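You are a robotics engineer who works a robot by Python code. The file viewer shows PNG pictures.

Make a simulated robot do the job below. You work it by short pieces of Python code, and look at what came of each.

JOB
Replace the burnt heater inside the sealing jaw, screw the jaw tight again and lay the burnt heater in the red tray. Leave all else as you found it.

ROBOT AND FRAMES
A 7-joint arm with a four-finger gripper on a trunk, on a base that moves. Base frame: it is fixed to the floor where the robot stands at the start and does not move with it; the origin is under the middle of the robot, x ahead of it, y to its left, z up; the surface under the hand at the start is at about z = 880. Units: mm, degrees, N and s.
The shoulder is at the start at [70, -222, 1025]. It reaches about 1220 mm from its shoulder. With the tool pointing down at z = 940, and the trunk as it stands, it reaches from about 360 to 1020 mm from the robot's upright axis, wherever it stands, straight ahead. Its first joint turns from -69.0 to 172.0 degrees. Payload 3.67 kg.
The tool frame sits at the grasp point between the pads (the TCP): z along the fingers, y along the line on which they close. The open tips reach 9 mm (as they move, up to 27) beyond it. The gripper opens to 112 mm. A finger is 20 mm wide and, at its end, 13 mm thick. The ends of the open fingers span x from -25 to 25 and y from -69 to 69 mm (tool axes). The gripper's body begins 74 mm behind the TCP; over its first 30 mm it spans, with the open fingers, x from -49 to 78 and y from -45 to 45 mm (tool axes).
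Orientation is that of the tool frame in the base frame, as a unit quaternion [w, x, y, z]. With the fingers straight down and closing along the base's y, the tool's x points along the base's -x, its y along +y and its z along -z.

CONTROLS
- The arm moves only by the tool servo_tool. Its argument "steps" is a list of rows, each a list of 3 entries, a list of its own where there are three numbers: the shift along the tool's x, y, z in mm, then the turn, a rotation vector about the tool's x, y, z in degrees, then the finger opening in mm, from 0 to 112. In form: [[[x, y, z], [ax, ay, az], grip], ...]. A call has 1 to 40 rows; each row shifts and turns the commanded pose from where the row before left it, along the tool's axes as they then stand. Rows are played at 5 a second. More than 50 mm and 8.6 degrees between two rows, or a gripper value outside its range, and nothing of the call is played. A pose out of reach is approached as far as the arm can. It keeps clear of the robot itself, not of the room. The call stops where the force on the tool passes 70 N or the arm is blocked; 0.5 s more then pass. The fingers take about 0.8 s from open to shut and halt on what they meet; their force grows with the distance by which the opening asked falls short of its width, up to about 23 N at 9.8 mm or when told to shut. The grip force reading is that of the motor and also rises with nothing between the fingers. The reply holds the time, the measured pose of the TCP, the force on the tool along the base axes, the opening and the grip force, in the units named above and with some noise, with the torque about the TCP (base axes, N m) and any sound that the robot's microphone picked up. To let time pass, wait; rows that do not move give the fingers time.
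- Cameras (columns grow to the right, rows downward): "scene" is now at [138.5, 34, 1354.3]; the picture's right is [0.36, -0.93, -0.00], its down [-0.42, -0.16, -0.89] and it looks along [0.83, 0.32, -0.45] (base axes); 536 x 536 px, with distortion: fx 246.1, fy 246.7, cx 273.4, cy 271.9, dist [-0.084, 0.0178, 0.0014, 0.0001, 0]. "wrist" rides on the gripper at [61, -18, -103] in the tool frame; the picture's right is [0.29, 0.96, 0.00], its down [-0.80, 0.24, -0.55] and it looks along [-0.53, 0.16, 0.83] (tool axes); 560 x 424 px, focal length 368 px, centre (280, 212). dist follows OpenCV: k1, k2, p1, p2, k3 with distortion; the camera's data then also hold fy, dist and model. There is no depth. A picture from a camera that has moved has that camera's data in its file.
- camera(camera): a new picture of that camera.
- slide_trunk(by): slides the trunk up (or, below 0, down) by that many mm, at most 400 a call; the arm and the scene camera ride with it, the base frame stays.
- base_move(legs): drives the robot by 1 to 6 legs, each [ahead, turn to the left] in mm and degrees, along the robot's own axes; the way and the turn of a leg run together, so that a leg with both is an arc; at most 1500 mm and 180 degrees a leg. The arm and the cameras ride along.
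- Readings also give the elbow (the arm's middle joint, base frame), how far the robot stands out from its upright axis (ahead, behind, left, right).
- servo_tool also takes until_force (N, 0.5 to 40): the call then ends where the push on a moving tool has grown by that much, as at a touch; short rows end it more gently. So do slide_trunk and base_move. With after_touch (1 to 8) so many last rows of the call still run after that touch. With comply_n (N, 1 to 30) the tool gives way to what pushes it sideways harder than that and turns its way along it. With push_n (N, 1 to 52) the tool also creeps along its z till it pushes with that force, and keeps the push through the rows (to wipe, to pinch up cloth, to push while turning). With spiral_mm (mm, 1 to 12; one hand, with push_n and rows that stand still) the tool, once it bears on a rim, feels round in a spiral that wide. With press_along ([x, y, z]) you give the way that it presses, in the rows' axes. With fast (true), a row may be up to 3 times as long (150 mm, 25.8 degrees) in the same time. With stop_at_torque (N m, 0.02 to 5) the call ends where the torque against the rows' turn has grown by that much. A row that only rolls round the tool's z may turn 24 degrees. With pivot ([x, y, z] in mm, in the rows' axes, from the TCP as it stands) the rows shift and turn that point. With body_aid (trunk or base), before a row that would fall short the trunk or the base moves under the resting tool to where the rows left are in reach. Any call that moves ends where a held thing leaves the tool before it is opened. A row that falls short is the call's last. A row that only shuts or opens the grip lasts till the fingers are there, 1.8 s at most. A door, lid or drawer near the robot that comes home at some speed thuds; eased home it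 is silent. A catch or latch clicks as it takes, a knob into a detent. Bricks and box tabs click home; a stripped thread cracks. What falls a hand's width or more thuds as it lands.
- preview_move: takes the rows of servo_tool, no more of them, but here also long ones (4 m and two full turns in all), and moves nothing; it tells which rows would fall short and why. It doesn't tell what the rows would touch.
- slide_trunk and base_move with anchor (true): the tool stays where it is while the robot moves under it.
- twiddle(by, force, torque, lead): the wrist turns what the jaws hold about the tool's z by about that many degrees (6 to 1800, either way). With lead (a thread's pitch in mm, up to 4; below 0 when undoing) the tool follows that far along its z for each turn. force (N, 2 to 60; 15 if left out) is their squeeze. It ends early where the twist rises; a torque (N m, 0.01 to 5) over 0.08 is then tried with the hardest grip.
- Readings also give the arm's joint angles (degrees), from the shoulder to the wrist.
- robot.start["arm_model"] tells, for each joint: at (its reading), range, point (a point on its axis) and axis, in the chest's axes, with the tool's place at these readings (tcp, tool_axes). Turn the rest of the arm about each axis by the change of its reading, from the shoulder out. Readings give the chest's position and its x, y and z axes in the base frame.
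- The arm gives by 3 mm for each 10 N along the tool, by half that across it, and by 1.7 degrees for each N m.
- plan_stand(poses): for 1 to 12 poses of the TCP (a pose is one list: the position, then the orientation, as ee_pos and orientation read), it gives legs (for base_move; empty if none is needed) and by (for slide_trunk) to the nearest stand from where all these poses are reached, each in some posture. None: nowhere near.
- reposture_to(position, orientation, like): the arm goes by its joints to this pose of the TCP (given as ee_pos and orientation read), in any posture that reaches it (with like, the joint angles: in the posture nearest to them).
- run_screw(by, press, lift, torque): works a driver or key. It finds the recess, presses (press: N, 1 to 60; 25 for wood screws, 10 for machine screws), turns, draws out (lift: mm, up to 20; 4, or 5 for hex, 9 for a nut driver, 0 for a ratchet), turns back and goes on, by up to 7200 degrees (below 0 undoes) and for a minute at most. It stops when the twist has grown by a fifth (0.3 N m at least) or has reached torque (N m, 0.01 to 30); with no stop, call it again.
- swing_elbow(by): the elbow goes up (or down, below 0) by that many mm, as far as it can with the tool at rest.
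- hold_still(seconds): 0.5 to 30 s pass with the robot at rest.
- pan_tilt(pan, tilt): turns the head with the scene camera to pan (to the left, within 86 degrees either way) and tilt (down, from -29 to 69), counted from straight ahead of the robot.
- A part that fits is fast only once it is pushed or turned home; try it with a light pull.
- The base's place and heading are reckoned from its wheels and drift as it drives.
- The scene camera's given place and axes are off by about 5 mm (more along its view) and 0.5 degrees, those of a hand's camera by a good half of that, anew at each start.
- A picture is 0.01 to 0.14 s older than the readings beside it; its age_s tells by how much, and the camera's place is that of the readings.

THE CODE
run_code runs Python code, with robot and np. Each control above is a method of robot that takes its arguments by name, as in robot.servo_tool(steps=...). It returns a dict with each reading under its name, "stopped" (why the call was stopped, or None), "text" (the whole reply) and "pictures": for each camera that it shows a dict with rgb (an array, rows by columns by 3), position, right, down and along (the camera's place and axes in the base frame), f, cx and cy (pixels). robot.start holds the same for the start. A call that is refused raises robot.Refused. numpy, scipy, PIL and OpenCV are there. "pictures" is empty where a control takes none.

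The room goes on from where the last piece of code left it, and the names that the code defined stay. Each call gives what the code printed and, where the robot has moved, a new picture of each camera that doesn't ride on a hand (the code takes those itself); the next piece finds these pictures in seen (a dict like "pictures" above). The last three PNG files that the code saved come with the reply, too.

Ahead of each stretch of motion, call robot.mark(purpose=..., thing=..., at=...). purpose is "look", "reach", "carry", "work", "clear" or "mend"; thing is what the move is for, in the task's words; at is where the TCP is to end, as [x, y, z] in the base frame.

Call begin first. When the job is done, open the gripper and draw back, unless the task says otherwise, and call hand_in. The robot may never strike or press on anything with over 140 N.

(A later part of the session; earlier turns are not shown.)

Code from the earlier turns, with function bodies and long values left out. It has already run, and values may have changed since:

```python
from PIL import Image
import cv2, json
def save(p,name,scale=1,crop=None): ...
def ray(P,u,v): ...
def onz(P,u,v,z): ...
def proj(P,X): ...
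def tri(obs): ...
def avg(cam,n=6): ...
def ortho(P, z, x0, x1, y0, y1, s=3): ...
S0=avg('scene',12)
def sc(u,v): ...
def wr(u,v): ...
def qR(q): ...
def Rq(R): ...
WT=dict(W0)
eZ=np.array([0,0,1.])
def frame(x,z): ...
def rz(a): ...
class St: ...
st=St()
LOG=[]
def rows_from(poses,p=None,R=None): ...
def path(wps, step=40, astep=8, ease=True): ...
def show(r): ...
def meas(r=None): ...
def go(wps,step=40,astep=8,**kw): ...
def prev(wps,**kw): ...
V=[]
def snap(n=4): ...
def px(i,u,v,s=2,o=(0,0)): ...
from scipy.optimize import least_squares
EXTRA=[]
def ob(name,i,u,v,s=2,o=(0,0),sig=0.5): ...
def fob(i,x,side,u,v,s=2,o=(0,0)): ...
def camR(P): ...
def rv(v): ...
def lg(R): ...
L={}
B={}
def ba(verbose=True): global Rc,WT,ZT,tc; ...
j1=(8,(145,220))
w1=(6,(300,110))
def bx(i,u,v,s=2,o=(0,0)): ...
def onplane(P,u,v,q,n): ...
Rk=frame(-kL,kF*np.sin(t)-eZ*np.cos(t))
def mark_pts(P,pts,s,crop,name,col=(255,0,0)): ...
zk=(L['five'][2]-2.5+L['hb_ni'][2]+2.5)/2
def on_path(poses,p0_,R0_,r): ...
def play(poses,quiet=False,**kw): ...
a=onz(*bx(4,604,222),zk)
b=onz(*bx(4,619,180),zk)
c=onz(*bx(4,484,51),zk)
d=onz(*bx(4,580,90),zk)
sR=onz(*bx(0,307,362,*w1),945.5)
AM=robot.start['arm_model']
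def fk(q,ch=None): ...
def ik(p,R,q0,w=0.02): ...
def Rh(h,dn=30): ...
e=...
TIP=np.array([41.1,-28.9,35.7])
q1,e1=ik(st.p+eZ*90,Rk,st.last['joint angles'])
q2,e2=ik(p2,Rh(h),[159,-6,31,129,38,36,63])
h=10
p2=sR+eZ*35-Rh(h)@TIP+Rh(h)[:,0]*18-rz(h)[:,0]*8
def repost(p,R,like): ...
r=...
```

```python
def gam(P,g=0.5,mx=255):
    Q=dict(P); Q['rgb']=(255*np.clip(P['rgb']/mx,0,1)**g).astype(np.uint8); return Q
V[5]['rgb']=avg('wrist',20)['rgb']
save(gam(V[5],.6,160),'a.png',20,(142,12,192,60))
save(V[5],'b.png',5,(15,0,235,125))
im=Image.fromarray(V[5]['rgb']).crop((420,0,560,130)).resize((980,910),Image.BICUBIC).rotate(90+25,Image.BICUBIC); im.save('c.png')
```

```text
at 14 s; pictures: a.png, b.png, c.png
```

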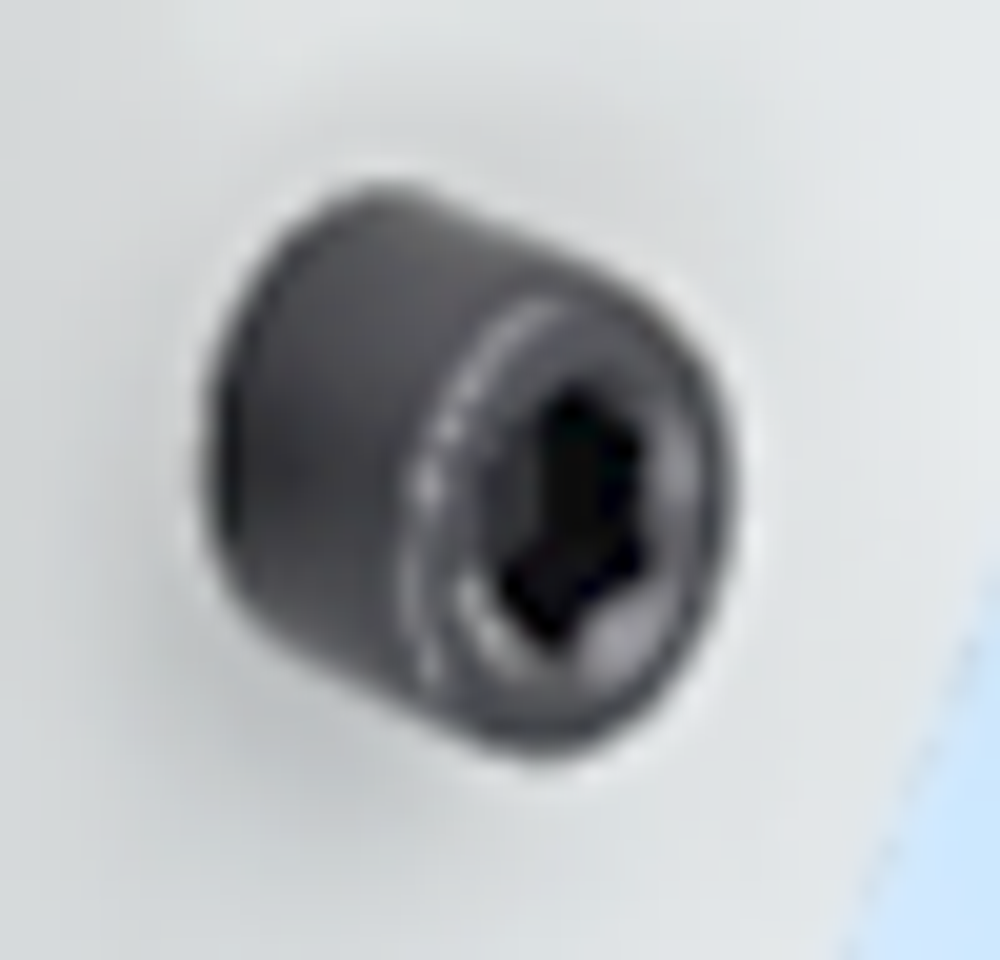

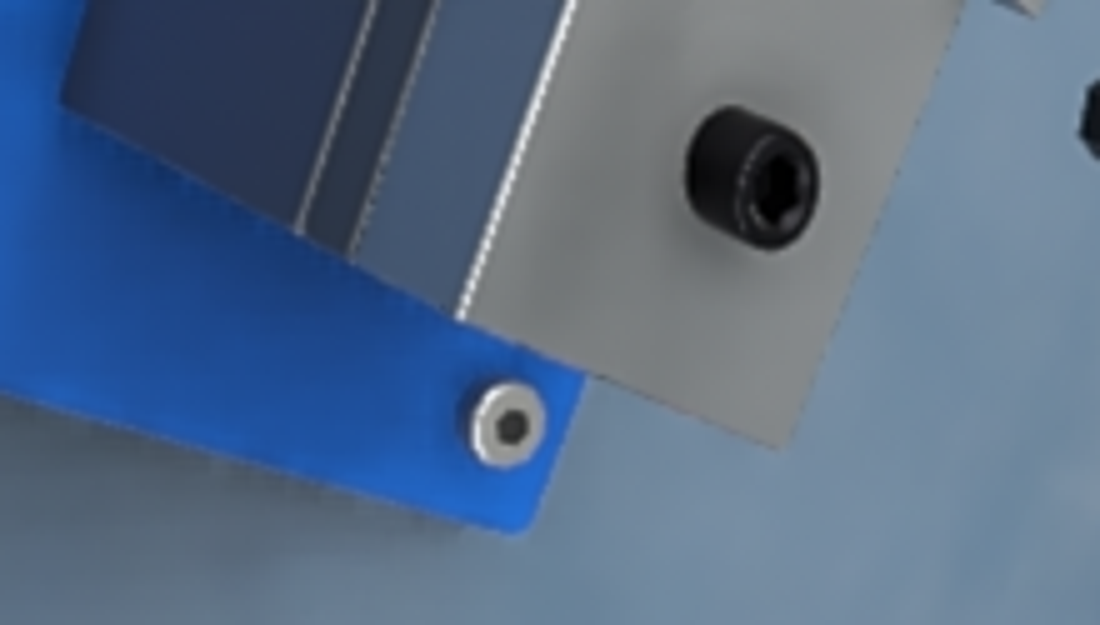

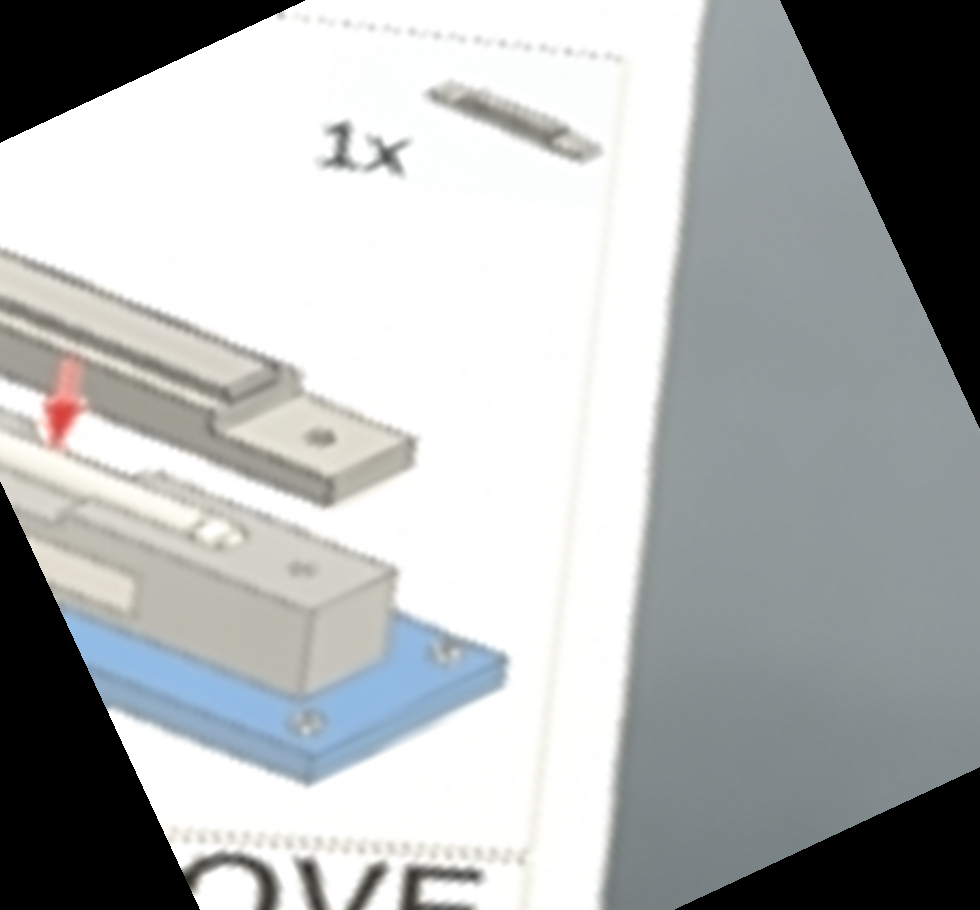

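```python
a5=(20,(142,12)); b5=(5,(15,0))
ob('sR',5,567,518,*a5,sig=.3); ob('sR',0,308,365,*w1,sig=.4)
ob('capRn',5,459,321,*b5); ob('capRf',5,782,452,*b5); ob('capRf',0,119,399,*w1)
ob('pb_f',5,512,427,*b5); ob('bodyRn_b',5,61,103,*b5); ob('bodyRn_b',1,646,371,*j1); ob('bodyRn_b',0,222,68,*w1)
ob('bodyRn_t',5,352,263,*b5); ob('bodyRn_t',1,528,594,*j1);ob('bodyRn_m',5,299,234,*b5); ob('bodyRn_m',1,551,550,*j1)
ob('btab_n',5,216,377);ob('btab_f',5,268,378)
ba(False); print({k:L[k].round(1) for k in('sR','capRn','capRf','bodyRn_t','bodyRn_m','bodyRn_b')}, B[5]['p']-V[5]['cp'],lg(B[5]['R']@V[5]['cR'].T))
def hexang(i,pts,cr,z):
    X=np.array([onz(*bx(i,u,v,*cr),z) for u,v in pts]); 
    def f(x):
        d=X[:,:2]-x[:2]; a=np.degrees(np.arctan2(d[:,1],d[:,0])); k=np.round((a-x[2])/60)*60+x[2]
        return (d-x[3]*np.stack([np.cos(np.radians(k)),np.sin(np.radians(k))],1)).ravel()
    best=min((least_squares(f,[*X[:,:2].mean(0),a,2.9]) for a in range(0,60,10)),key=lambda s:s.cost)
    print('centre',best.x[:2].round(2),'corner angle',round(best.x[2]%60,1),'r',round(best.x[3],2),'rms',round(np.sqrt(np.mean(best.fun**2)),2)); return best.x
hexang(5,[(578,385),(638,430),(640,565),(550,648),(495,595),(492,465)],a5,L['sR'][2])
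def topview(P,c,half=8,s=50,g=.6,mx=160):
    xs=np.arange(half,-half,-1/s); X,Y=np.meshgrid(xs+c[0],xs+c[1],indexing='ij')
    uv=proj(P,np.stack([X.ravel(),Y.ravel(),np.full(X.size,c[2])],1)).astype(np.float32)
    im=cv2.remap(cv2.resize(gam(P,g,mx)['rgb'],None,fx=4,fy=4,interpolation=cv2.INTER_CUBIC),(uv[:,0].reshape(X.shape)+.5)*4-.5,(uv[:,1].reshape(X.shape)+.5)*4-.5,cv2.INTER_CUBIC)
    m=int(half*s); cv2.circle(im,(m,m),5*s,(255,0,0),1); cv2.drawMarker(im,(m,m),(255,0,0),cv2.MARKER_CROSS,14,1)
    for a in range(0,360,10):
        d=np.array([-np.sin(np.radians(a)),-np.cos(np.radians(a))]); cv2.line(im,tuple((m+d*s*3.4).astype(int).tolist()),tuple((m+d*s*(4.2 if a%60==0 else 3.6)).astype(int).tolist()),(255,255,0),1)
    return im
save(topview(B[5],L['sR']),'a.png')
KD=np.array([0,-np.cos(np.radians(30)),np.sin(np.radians(30))])
def keypts():
    ky=np.cross(KD,[1,0,0]); return [TIP]+[TIP-KD*s+2.887*(np.cos(a)*np.array([1,0,0])+np.sin(a)*ky) for a in np.radians(np.arange(0,360,60)) for s in(0,10,20)]
def keyview(i,name='k.png'):
    Q=dict(WT); Q['rgb']=gam(V[i],.6,200)['rgb']; return mark_pts(Q,keypts(),10,(210,0,330,110),name)
_=keyview(5)
```

```text
mount [-0.95  0.1  -1.36  0.2   0.19  0.02 -0.15  0.05  0.16] zt {112.0: np.float64(9.0), 90.0: np.float64(18.3), 29.8: np.float64(26.7), 10.1: np.float64(25.0)} cost 22.8
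{'sR': array([696.3, 105.4, 944.1]), 'capRn': array([672.8,  89.4, 939. ]), 'capRf': array([712. ,  82.1, 938.4]), 'bodyRn_t': array([672.8,  89.5, 927.3]), 'bodyRn_m': array([672.9,  89.5, 921.1]), 'bodyRn_b': array([673. ,  89.7, 891.8])} [-0.42724209  0.2123781  -0.72653711] [-0.19767524 -0.15005837 -0.16172141]
centre [696.23 105.47] corner angle 47.5 r 2.48 rms 0.16
at 14 s; pictures: a.png, k.png
```

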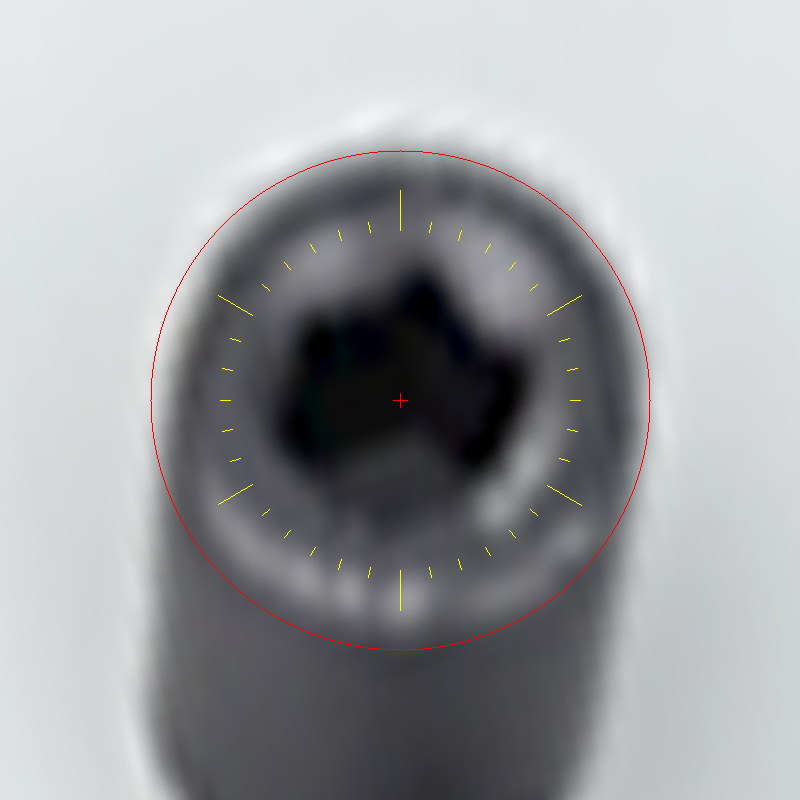

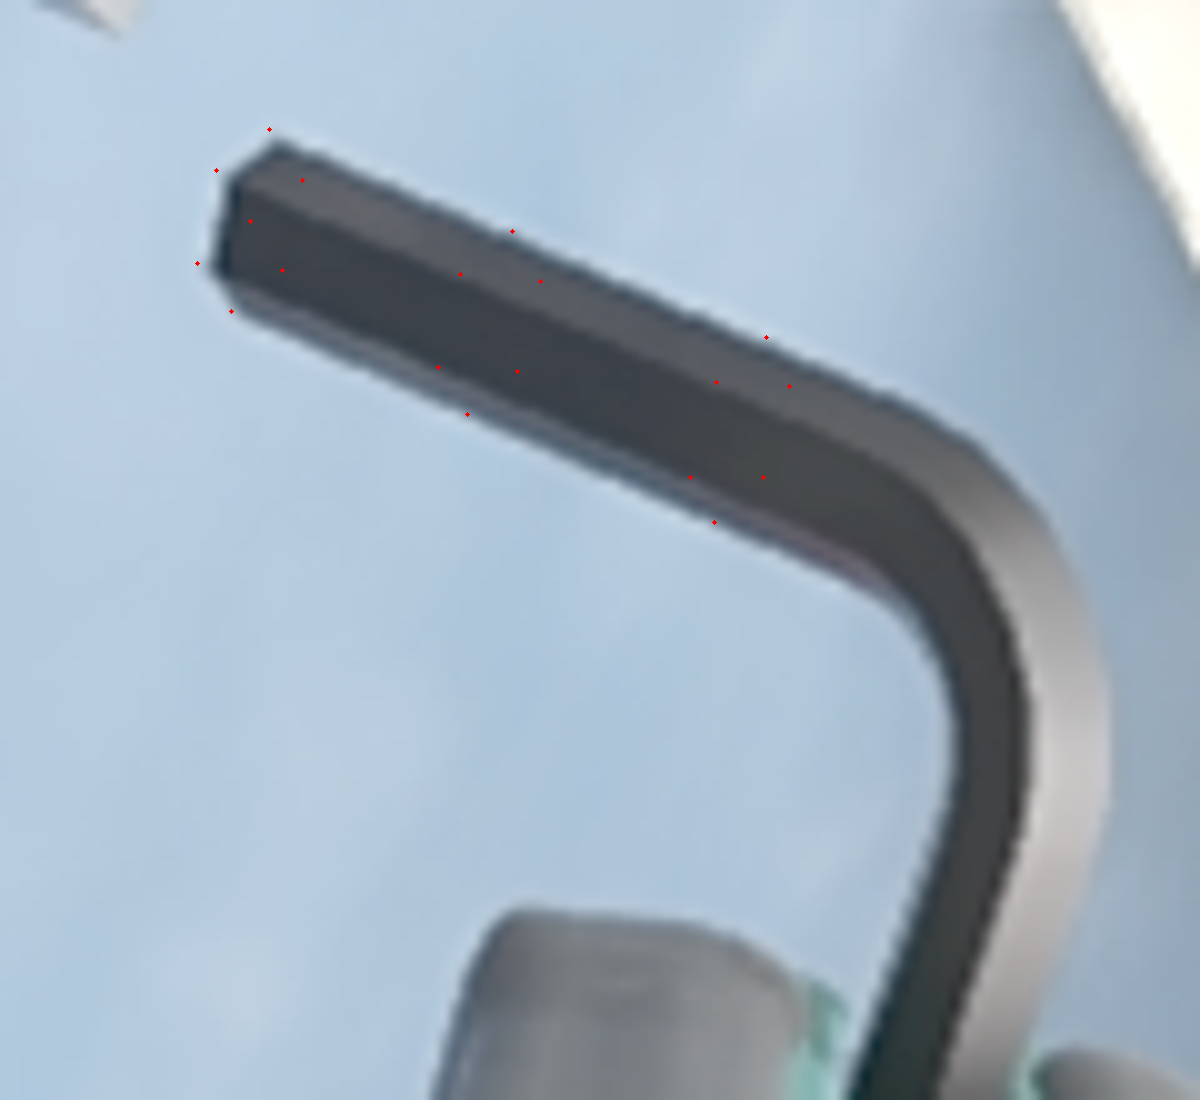

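```python
zk=(L['five'][2]-2.5+L['hb_ni'][2]+2.5+L['rb_ni'][2]+2.5+L['rb_fi'][2]+2.5)/4; print(zk)
X=onz(*bx(4,264,227,10,(210,0)),zk); print(B[4]['R'].T@(X-B[4]['p']))
X2=onz(*bx(4,604,222),zk); print(B[4]['R'].T@(X2-B[4]['p']))
TIP=B[4]['R'].T@(X-B[4]['p'])
sR=L['sR'].copy(); h=19
r=go([(sR+eZ*12-Rh(h)@TIP,Rh(h),0,12),(sR+eZ*4-Rh(h)@TIP,Rh(h),0,4)])
P=snap(12); save(gam(P,.6,200),'a.png',10,(180,0,290,100)); save(P,'w.png',2)
```

```text
897.1821749697652
[ 41.04627936 -28.41986823  35.84460843]
[23.49095133  0.27703067 19.21419993]
{'t': 15.6, 'ee_pos': [692.8, 62.1, 990.6], 'wrist_force': [-0.4, 0.0, -0.2], 'moment': [0.02, -0.03, 0.02], 'width': 5.7, 'grip_force': 22.0, 'joint angles': [154.6, 2.9, 32.4, 128.7, 28.6, 35.1, 56.9], 'stopped': None}
   joints allow a turn about the tool's z of: [230.0, -70.0]
   err [-0.9  1.  -0. ] [-0.    0.1   0.19]
view 6
at 16 s; pictures: scene, a.png, w.png
```

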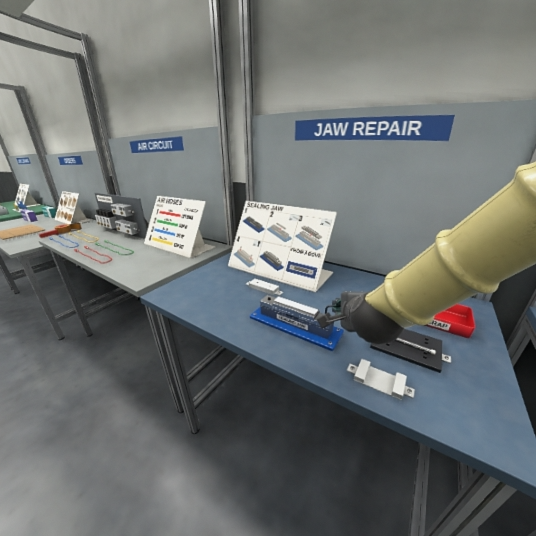

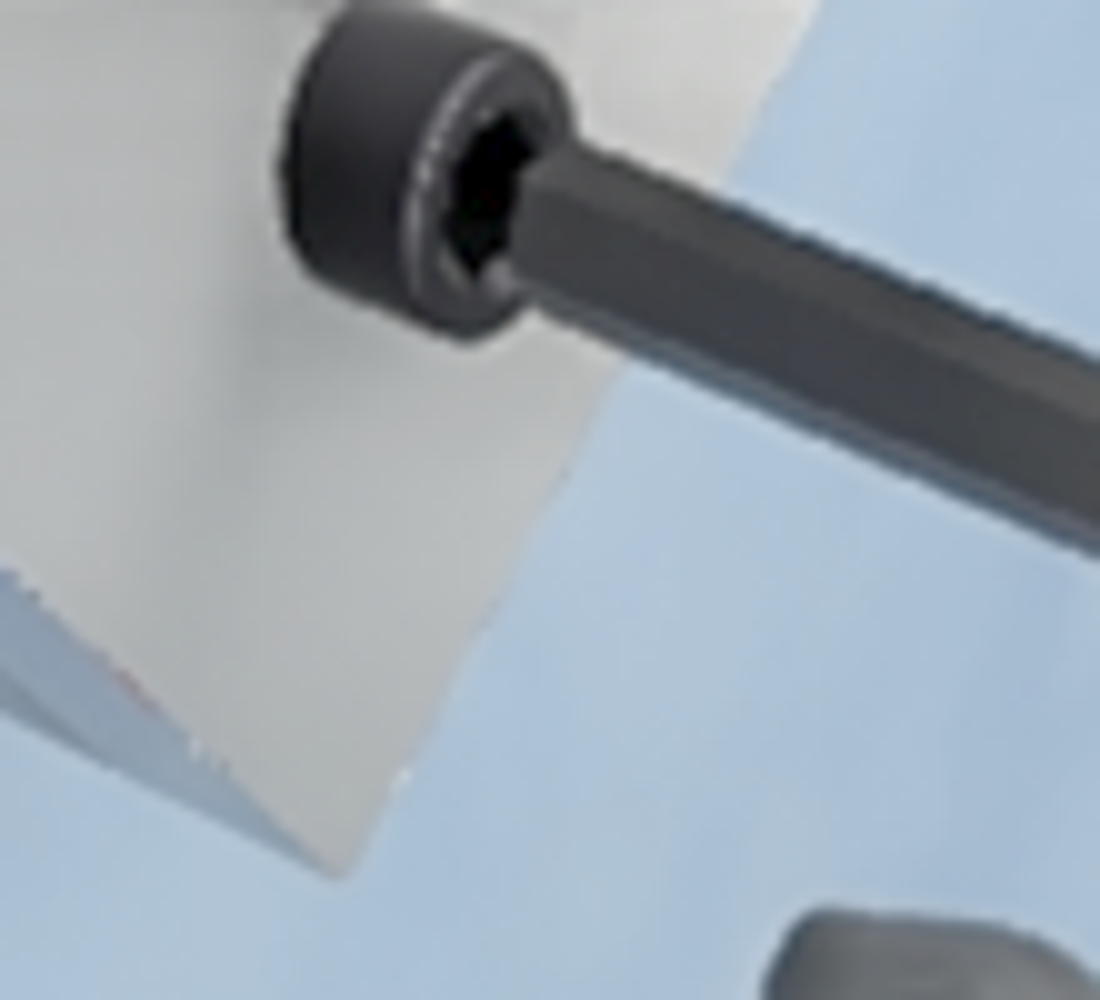

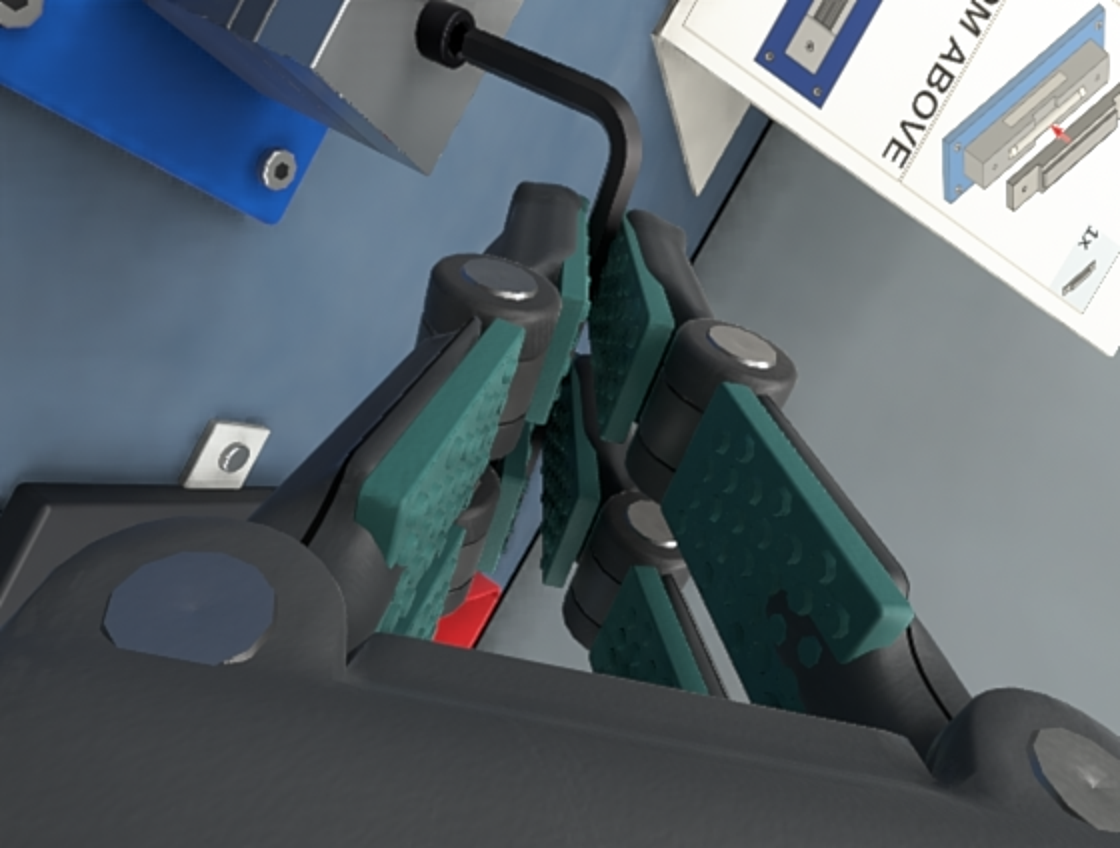

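```python
a6=(10,(180,0))
ob('sR',6,488,192,*a6,sig=.3); ob('capRf',6,342,884,*a6); ob('capRn',6,313,67); ob('pb_f',6,281,171); ob('bodyRn_t',6,255,42); ob('bodyRn_m',6,227,30);ob('btab_n',6,216,420);ob('btab_f',6,271,429); ob('pb_n',6,14,0,sig=1.2)
ob('cardfoot',5,692,107);ob('cardfoot',6,699,195); ob('cardc',6,653,35);ob('cardc',0,661,610)
EXTRA.append(lambda X:[(X['sR'][2]-(X['capRn'][2]+X['capRf'][2])/2-6)/.2,(X['capRn'][2]-X['capRf'][2])/.1,(X['tab_f'][2]-X['tab_n'][2])/.1,(X['btab_f'][2]-X['tab_n'][2])/.2,(X['btab_n'][2]-X['tab_n'][2])/.2,(X['pb_n'][2]-X['pb_f'][2])/.1]+[(X[k][2]-X['five'][2]+5.1)/.2 for k in('hb_ni','hb_nl','rb_ni','rb_fi','hb_fl')])
ba(False); print({k:L[k].round(1) for k in('sR','capRn','capRf','five','tab_n')}, B[6]['p']-V[6]['cp'],lg(B[6]['R']@V[6]['cR'].T))
zk=L['five'][2]-2.6
X=onz(*bx(4,264,227,10,(210,0)),zk); TIP=B[4]['R'].T@(X-B[4]['p']); print(TIP)
d=L['sR']-(B[6]['p']+B[6]['R']@TIP); print('screw - tip',d, rz(h).T@d)
```

```text
mount [-1.06  0.11 -1.93  0.19  0.24  0.04 -0.15  0.05  0.16] zt {112.0: np.float64(8.5), 90.0: np.float64(17.8), 29.8: np.float64(26.2), 10.1: np.float64(24.5)} cost 32.7
{'sR': array([695.9, 105.6, 944.6]), 'capRn': array([673.3,  89.7, 938.8]), 'capRf': array([712. ,  82.3, 938.8]), 'five': array([582.7, -46. , 900.1]), 'tab_n': array([593. ,  27.4, 882.4])} [-0.40973786  0.08176188 -0.03591633] [0.07283966 0.06831134 0.15883516]
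[ 41.05857881 -28.4118891   35.46000366]
screw - tip [ 0.54535704  0.1811382  -3.65851144] [ 0.57461804 -0.00628135 -3.65851144]
at 16 s; pictures: none, as the robot has not moved
```

```python
robot.mark(purpose='work',thing='right screw: set the key in and loosen',at=list(st.p+[d[0],d[1],-7]))
base=st.p+[d[0],d[1],0]; z0=st.p[2]+d[2]
r=go([(base-eZ*2,None,0,2),(base-eZ*9,None,0,1)],until_force=4)
print('depth',z0-st.p[2])
P=snap(8); save(gam(P,.6,200),'a.png',10,(180,0,290,100))
```

```text
{'t': 18.0, 'ee_pos': [694.0, 60.2, 983.4], 'wrist_force': [0.8, 1.4, 1.6], 'moment': [0.17, -0.01, 0.01], 'width': 5.7, 'grip_force': 21.6, 'joint angles': [153.6, 3.1, 32.5, 128.8, 28.0, 36.1, 57.2], 'stopped': "stopped in row 9: the force on the tool changed by as much as was asked; the commanded pose now lies on the row's line, as far along as the tool got"}
   joints allow a turn about the tool's z of: [230.0, -70.0] | stopped in row 9: the force on the tool changed by as much as was asked; the commanded pose now lies on the row's line, as far along as the tool got
   err [-0.3 -1.1  1.8] [0.14 0.13 0.27]
depth 3.566488560338712
view 7
at 18 s; pictures: scene, a.png
```

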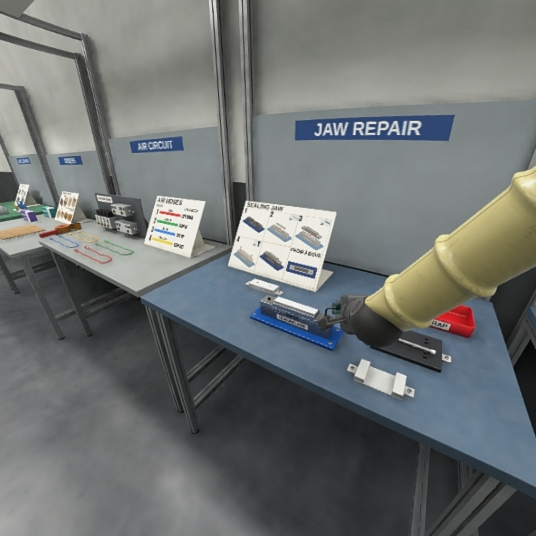

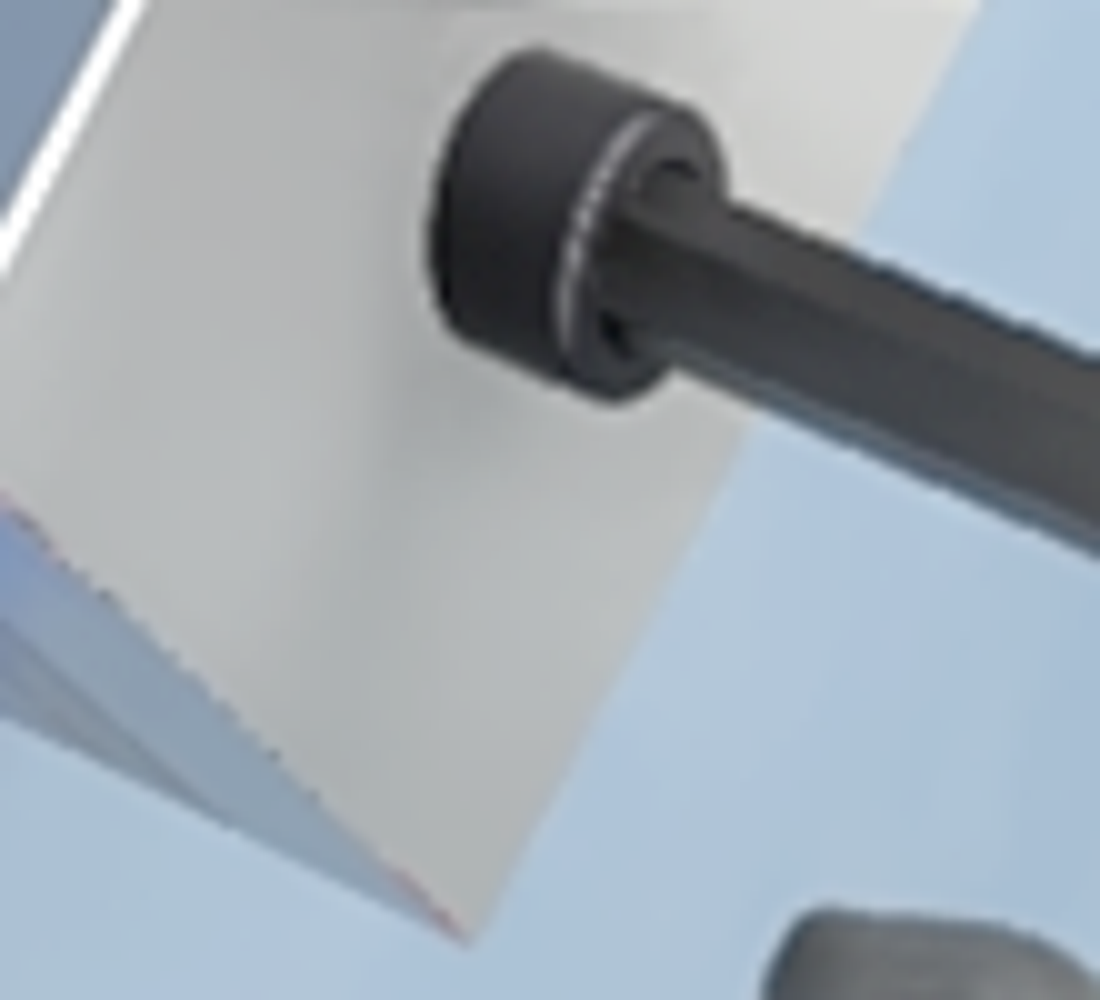

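```python
def arc(c,ang,n,dz=0,g=None):
    return [(c+rz(ang*i/n)@(st.p-c)+eZ*dz*i/n,rz(ang*i/n)@st.R,st.g if g is None else g) for i in range(1,n+1)]
def heading(R): return np.degrees(np.arctan2(R[1,0],R[0,0]))-90
def tq(r,T=None):
    p,R=meas(r); F=np.array(r.get('mean force',r['wrist_force'])); M=np.array(r['moment'])-np.cross(R@(TIP if T is None else T)/1000,F)
    print('  heading meas %.1f cmd %.1f'%(heading(R),heading(st.R)),'F(h)',(rz(heading(R)).T@F).round(1),'M about tip',(rz(heading(R)).T@M).round(2)); return M
cR=st.p+st.R@TIP
ps=[(p-eZ*.6,R,g) for p,R,g in arc(cR,14,10)]
r=play(ps,stop_at_torque=0.7); tq(r)
P=snap(6); _=keyview(len(V)-1)
```

```text
{'t': 20.2, 'ee_pos': [704.8, 62.5, 983.1], 'wrist_force': [-0.3, 2.3, 4.2], 'moment': [0.18, 0.0, -0.1], 'width': 5.7, 'grip_force': 21.6, 'joint angles': [148.8, 12.5, 33.3, 127.3, 13.0, 29.4, 52.4], 'stopped': None}
   joints allow a turn about the tool's z of: [230.0, -110.0]
   err [-0.2  0.4  0.3] [ 0.35 -0.06 -0.37]
  heading meas 32.6 cmd 33.0 F(h) [1.  2.1 4.2] M about tip [-0.11  0.01 -0.09]
view 8
at 20 s; pictures: scene, k.png
```

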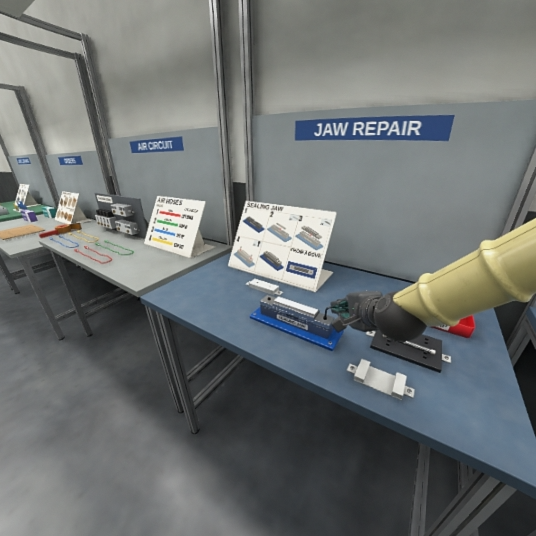

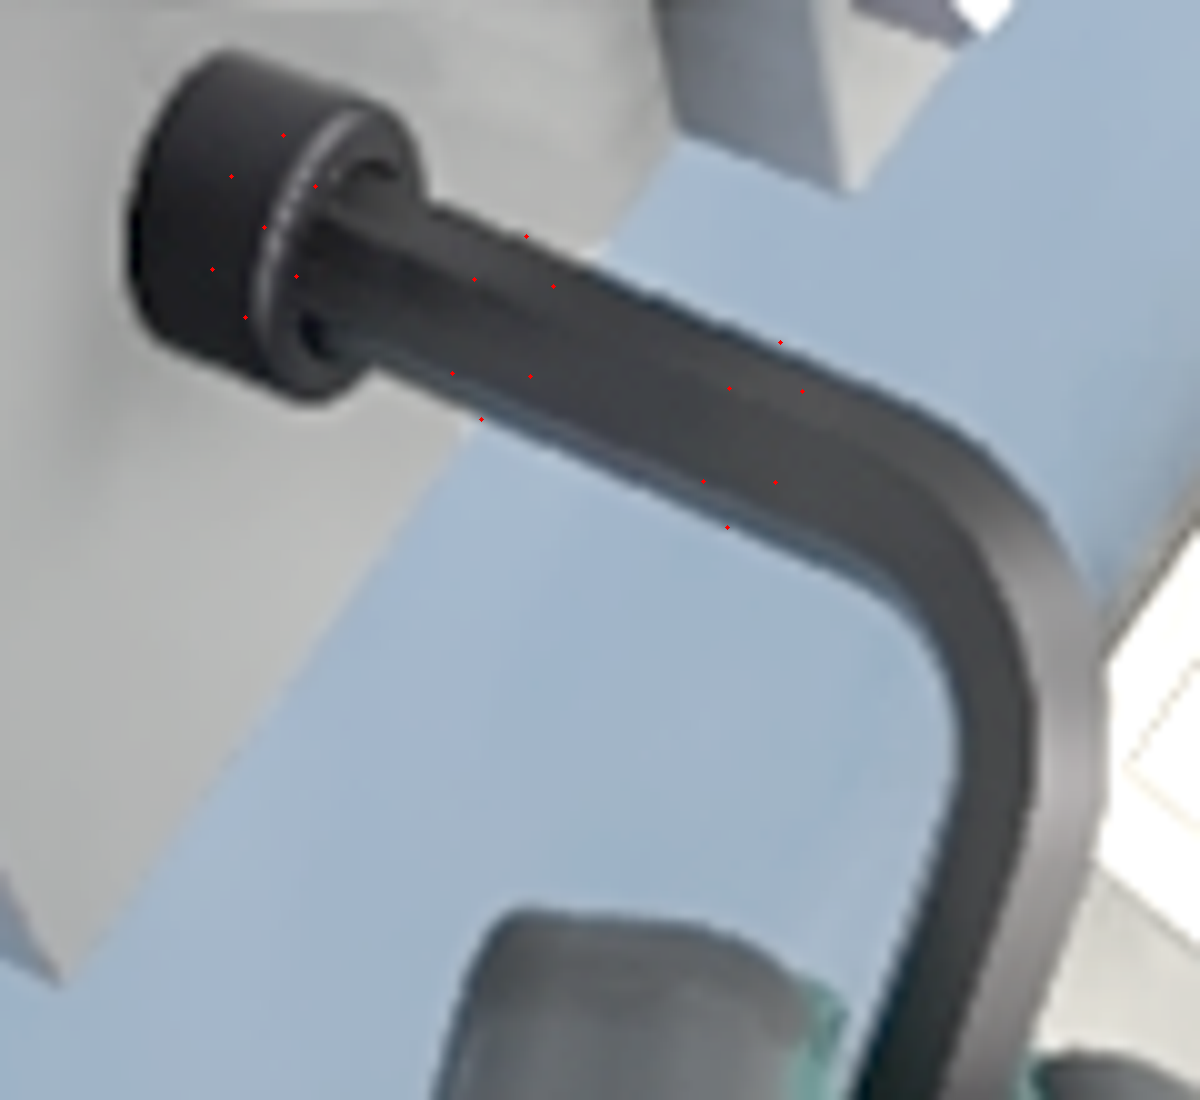

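```python
for a,n in((8,4),(12,4)):
    r=play(arc(cR,a,n),stop_at_torque=0.7); tq(r)
    if r['stopped']: break
P=snap(6); _=keyview(len(V)-1); save(P,'w.png',2)
```

```text
{'t': 21.4, 'ee_pos': [710.6, 63.9, 983.3], 'wrist_force': [0.6, 3.2, 5.3], 'moment': [0.3, 0.06, -0.06], 'width': 5.7, 'grip_force': 21.6, 'joint angles': [145.4, 18.3, 34.8, 125.3, 4.9, 23.1, 49.2], 'stopped': None}
   joints allow a turn about the tool's z of: [240.0, -130.0]
   err [-0.4  0.2  0.5] [ 0.48  0.05 -0.11]
  heading meas 40.9 cmd 41.0 F(h) [2.5 2.  5.3] M about tip [-0.04  0.04  0.01]
{'t': 22.8, 'ee_pos': [718.9, 68.2, 984.4], 'wrist_force': [-1.8, 1.3, 2.1], 'moment': [0.08, 0.12, 0.04], 'width': 5.7, 'grip_force': 21.9, 'joint angles': [139.7, 25.4, 39.1, 121.2, -5.1, 11.4, 44.4], 'stopped': None}
   joints allow a turn about the tool's z of: [250.0, -200.0]
   err [-0.5  0.6  1.6] [0.11 0.19 0.26]
  heading meas 53.3 cmd 53.0 F(h) [-0.   2.2  2.1] M about tip [-0.04  0.04  0.  ]
view 9
at 23 s; pictures: scene, k.png, w.png
```

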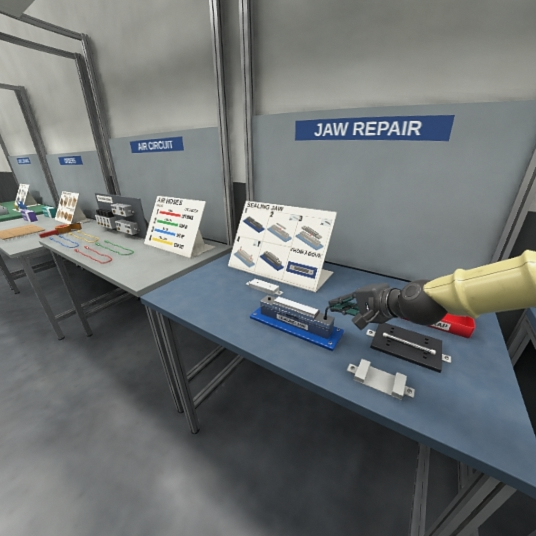

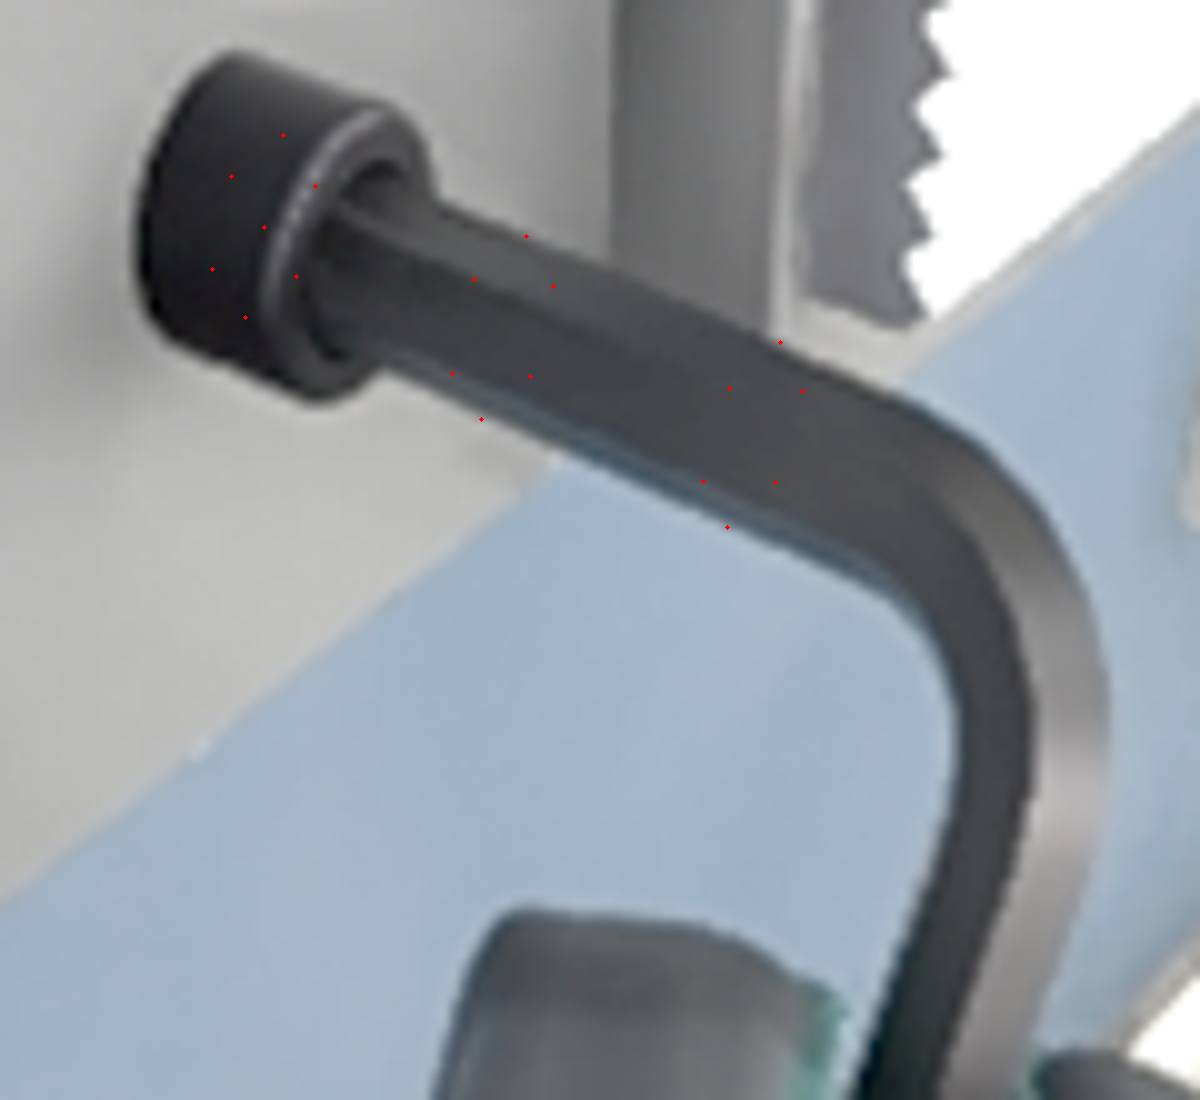

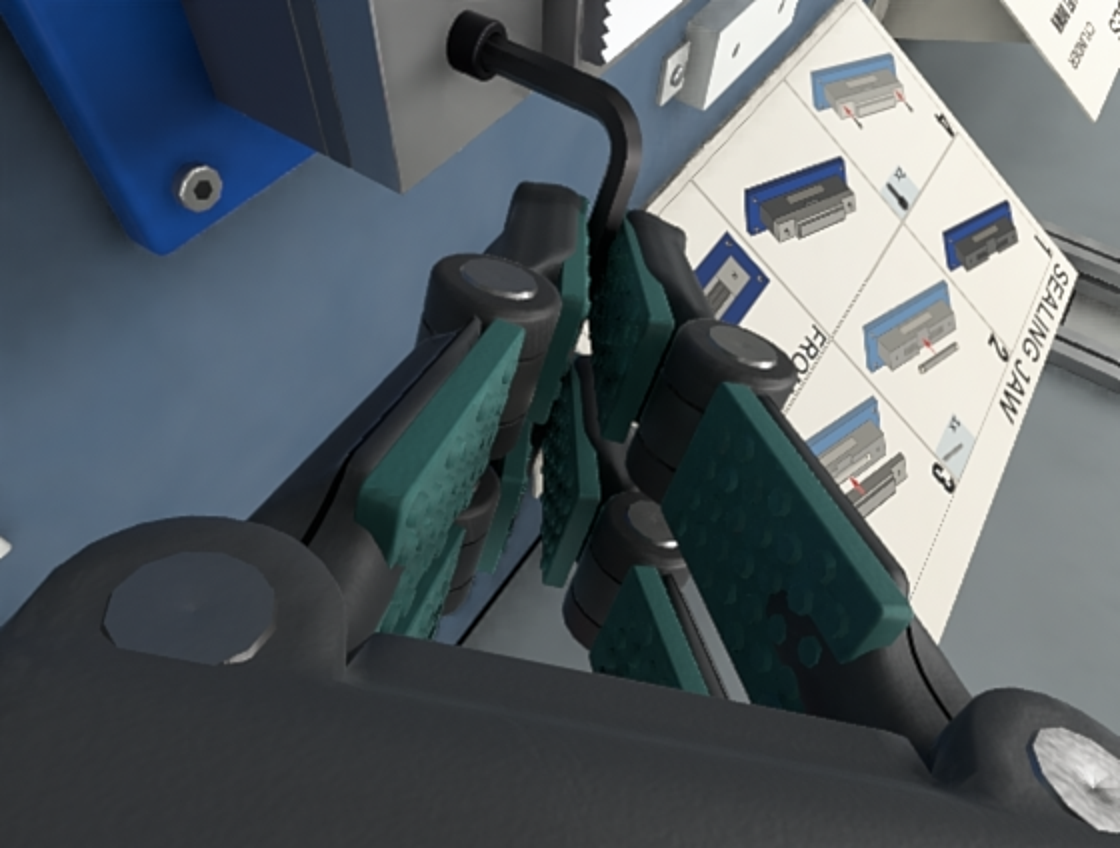

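```python
# calibrate scene camera on known points
SP=[('sR',440,549),('pb_n',460,652),('pb_f',493,599),('hbolt',548,752),('cardc',402,447)]
SP=[(L[n],215+(u+.5)/4-.5,180+(v+.5)/4-.5) for n,u,v in SP]+[(L[n],340+(u+.5)/12-.5,345+(v+.5)/12-.5) for n,u,v in[('hb_fl',262,165),('hb_nl',172,368),('hb_ni',295,418),('rb_ni',622,560),('rb_fi',682,325)]]
def scam(x):
    Q=dict(S0); R=rv(x[3:6]); Q['position']=S0['position']+x[:3]
    for k in('right','down','along'): Q[k]=R@S0[k]
    return Q
def calS():
    s=least_squares(lambda x:np.concatenate([x[:3]/6,x[3:]/.7]+[(proj(scam(x),X)[0]-[u,v])/.4 for X,u,v in SP]),np.zeros(6)); print(s.x.round(2),s.cost); return scam(s.x)
SC=calS()
sLs=onz(SC,240+264.5/9-.5,270+256.5/9-.5,944.6); sRs=onz(SC,240+767.5/9-.5,270+427.5/9-.5,944.6); print(sLs,sRs,np.linalg.norm(sLs-sRs),np.degrees(np.arctan2(*(sLs-sRs)[:2])))
robot.mark(purpose='carry',thing='hex key to the left screw',at=list(sLs-Rh(19)@TIP))
r=go([(st.p+eZ*6,None,0,3),(st.p+eZ*36+st.R[:,0]*6,None,0,12)])
P=snap(12); save(P,'w.png',2); save(gam(P,.6,200),'a.png',6,(130,0,300,130))
```

```text
[ 9.44  2.44 -4.59  0.3  -0.23  0.35] 5.774293391425449
[729.54533441 282.49983999 944.6       ] [696.61609679 105.68158396 944.6       ] 179.85836192705978 10.549461849071792
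{'t': 24.2, 'ee_pos': [714.7, 70.6, 1019.0], 'wrist_force': [-0.9, -0.3, -0.4], 'moment': [0.01, -0.02, 0.03], 'width': 5.7, 'grip_force': 22.2, 'joint angles': [143.7, 24.7, 39.0, 121.0, -2.8, 9.0, 45.4], 'stopped': None}
   joints allow a turn about the tool's z of: [220.0, -220.0]
   err [ 0.1 -0.6  0.2] [-0.01 -0.02 -0.05]
view 10
at 24 s; pictures: scene, w.png, a.png
```

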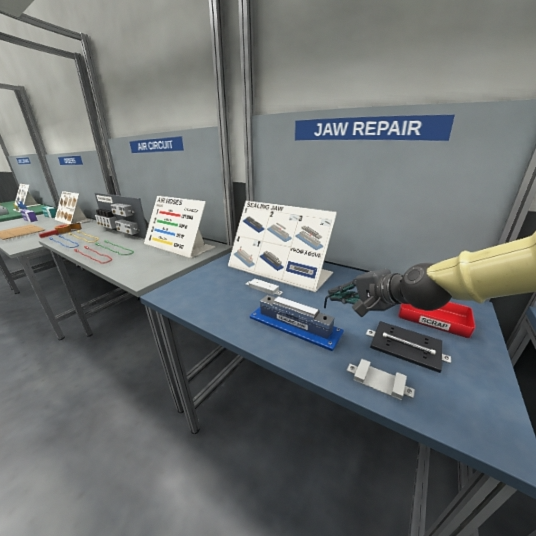

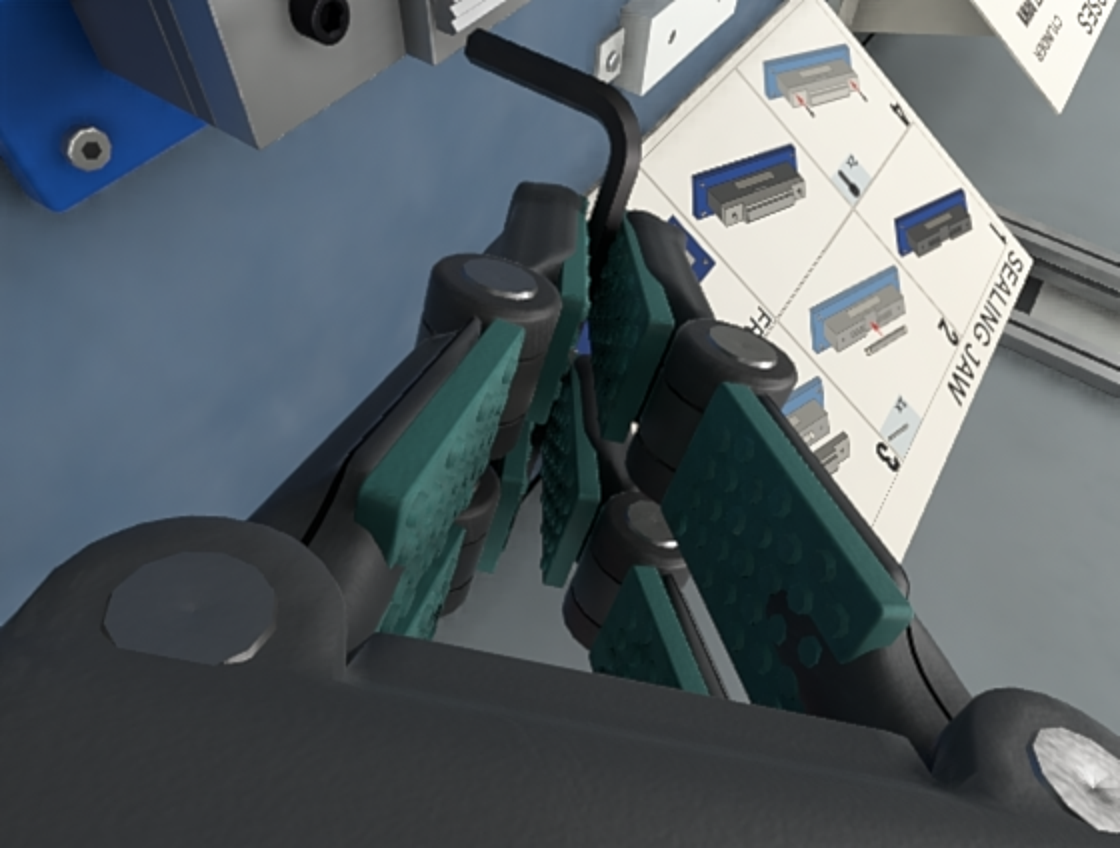

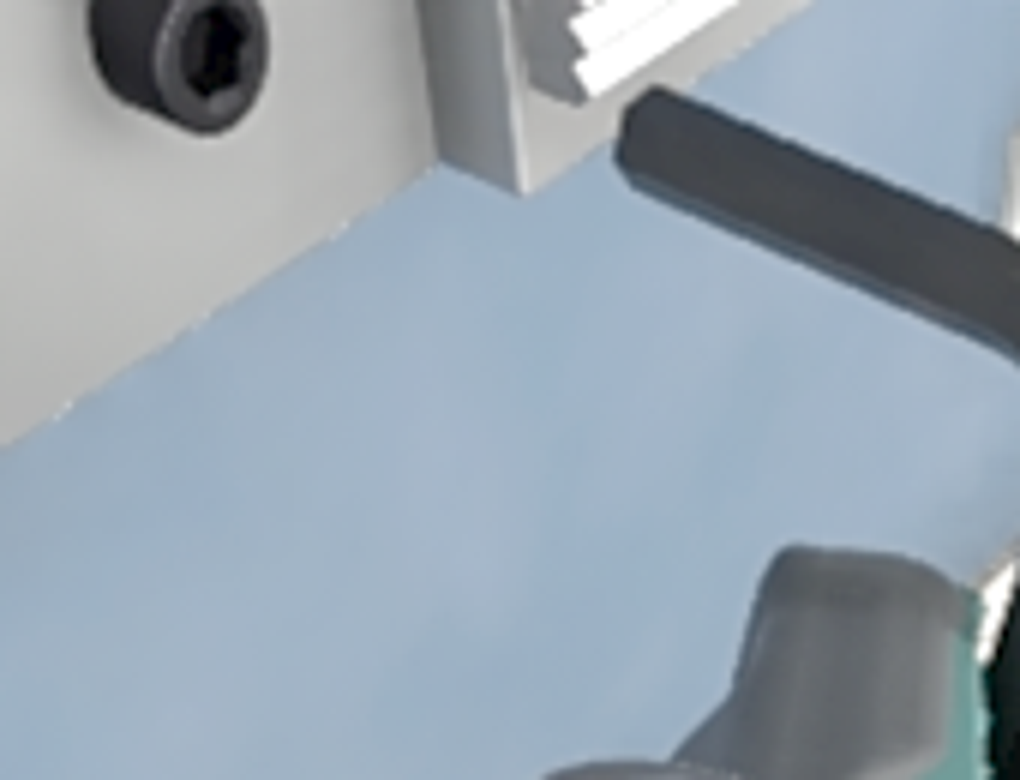

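```python
a10=(6,(130,0)); kk=(10,(210,0))
ob('sR',10,213,52,*a10); ob('capRf',10,259,149); ob('pb_f',10,92,150); ob('capRf',9,401,194); ob('pb_f',9,204,190); ob('capRf',8,62,990,*kk); ob('sR',8,337,254,*kk); ob('sR',9,346,254,*kk)
ob('stepRf_b',10,440,163,*a10); ob('stepRf_t',10,524,197,*a10); ob('stepRf_b',8,680,135,*kk); ob('stepRf_t',8,849,200,*kk)
ob('rackR',9,736,50); ob('rackR',10,672,37)
ba(False); print({k:L[k].round(1) for k in('sR','capRn','capRf','stepRf_b','stepRf_t','rackR')}, B[10]['p']-V[10]['cp'])
ang=np.radians(10.55); eL=np.array([np.sin(ang),np.cos(ang),0]); eF=np.cross(eL,eZ); sR=L['sR'].copy()
J=lambda X:np.array([(X-sR)@eF,(X-sR)@eL,X[2]]).round(1)
print([J(L[k]) for k in('capRn','capRf','stepRf_t')])
for s_ in(22,24,26): print(s_,J(onplane(*bx(10,594,97,*a10),sR+eL*s_,eL)),J(onplane(*bx(9,928,320,*kk),sR+eL*s_,eL)))
save(topview(B[10],L['sR']),'a.png')
```

```text
mount [-1.02  0.09 -2.43  0.19  0.25  0.03 -0.13  0.05  0.19] zt {112.0: np.float64(8.1), 90.0: np.float64(17.4), 29.8: np.float64(25.8), 10.1: np.float64(24.1)} cost 36.0
{'sR': array([696. , 105.7, 944.8]), 'capRn': array([673.1,  89.8, 939.1]), 'capRf': array([711.8,  82.4, 939.1]), 'stepRf_b': array([720. , 125.9, 939. ]), 'stepRf_t': array([719.6, 125.8, 947.3]), 'rackR': array([869.2, 335.6, 899.5])} [ 0.21801822 -0.25522647  0.16002488]
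[array([-19.5, -19.8, 939.1]), array([ 19.8, -20. , 939.1]), array([ 19.6,  24.1, 947.3])]
22 [  8.1  22.  956.7] [  8.5  22.  955.4]
24 [  9.5  24.  954.9] [  9.8  24.  954.3]
26 [ 10.9  26.  953.2] [ 11.1  26.  953.2]
at 24 s; pictures: a.png
```

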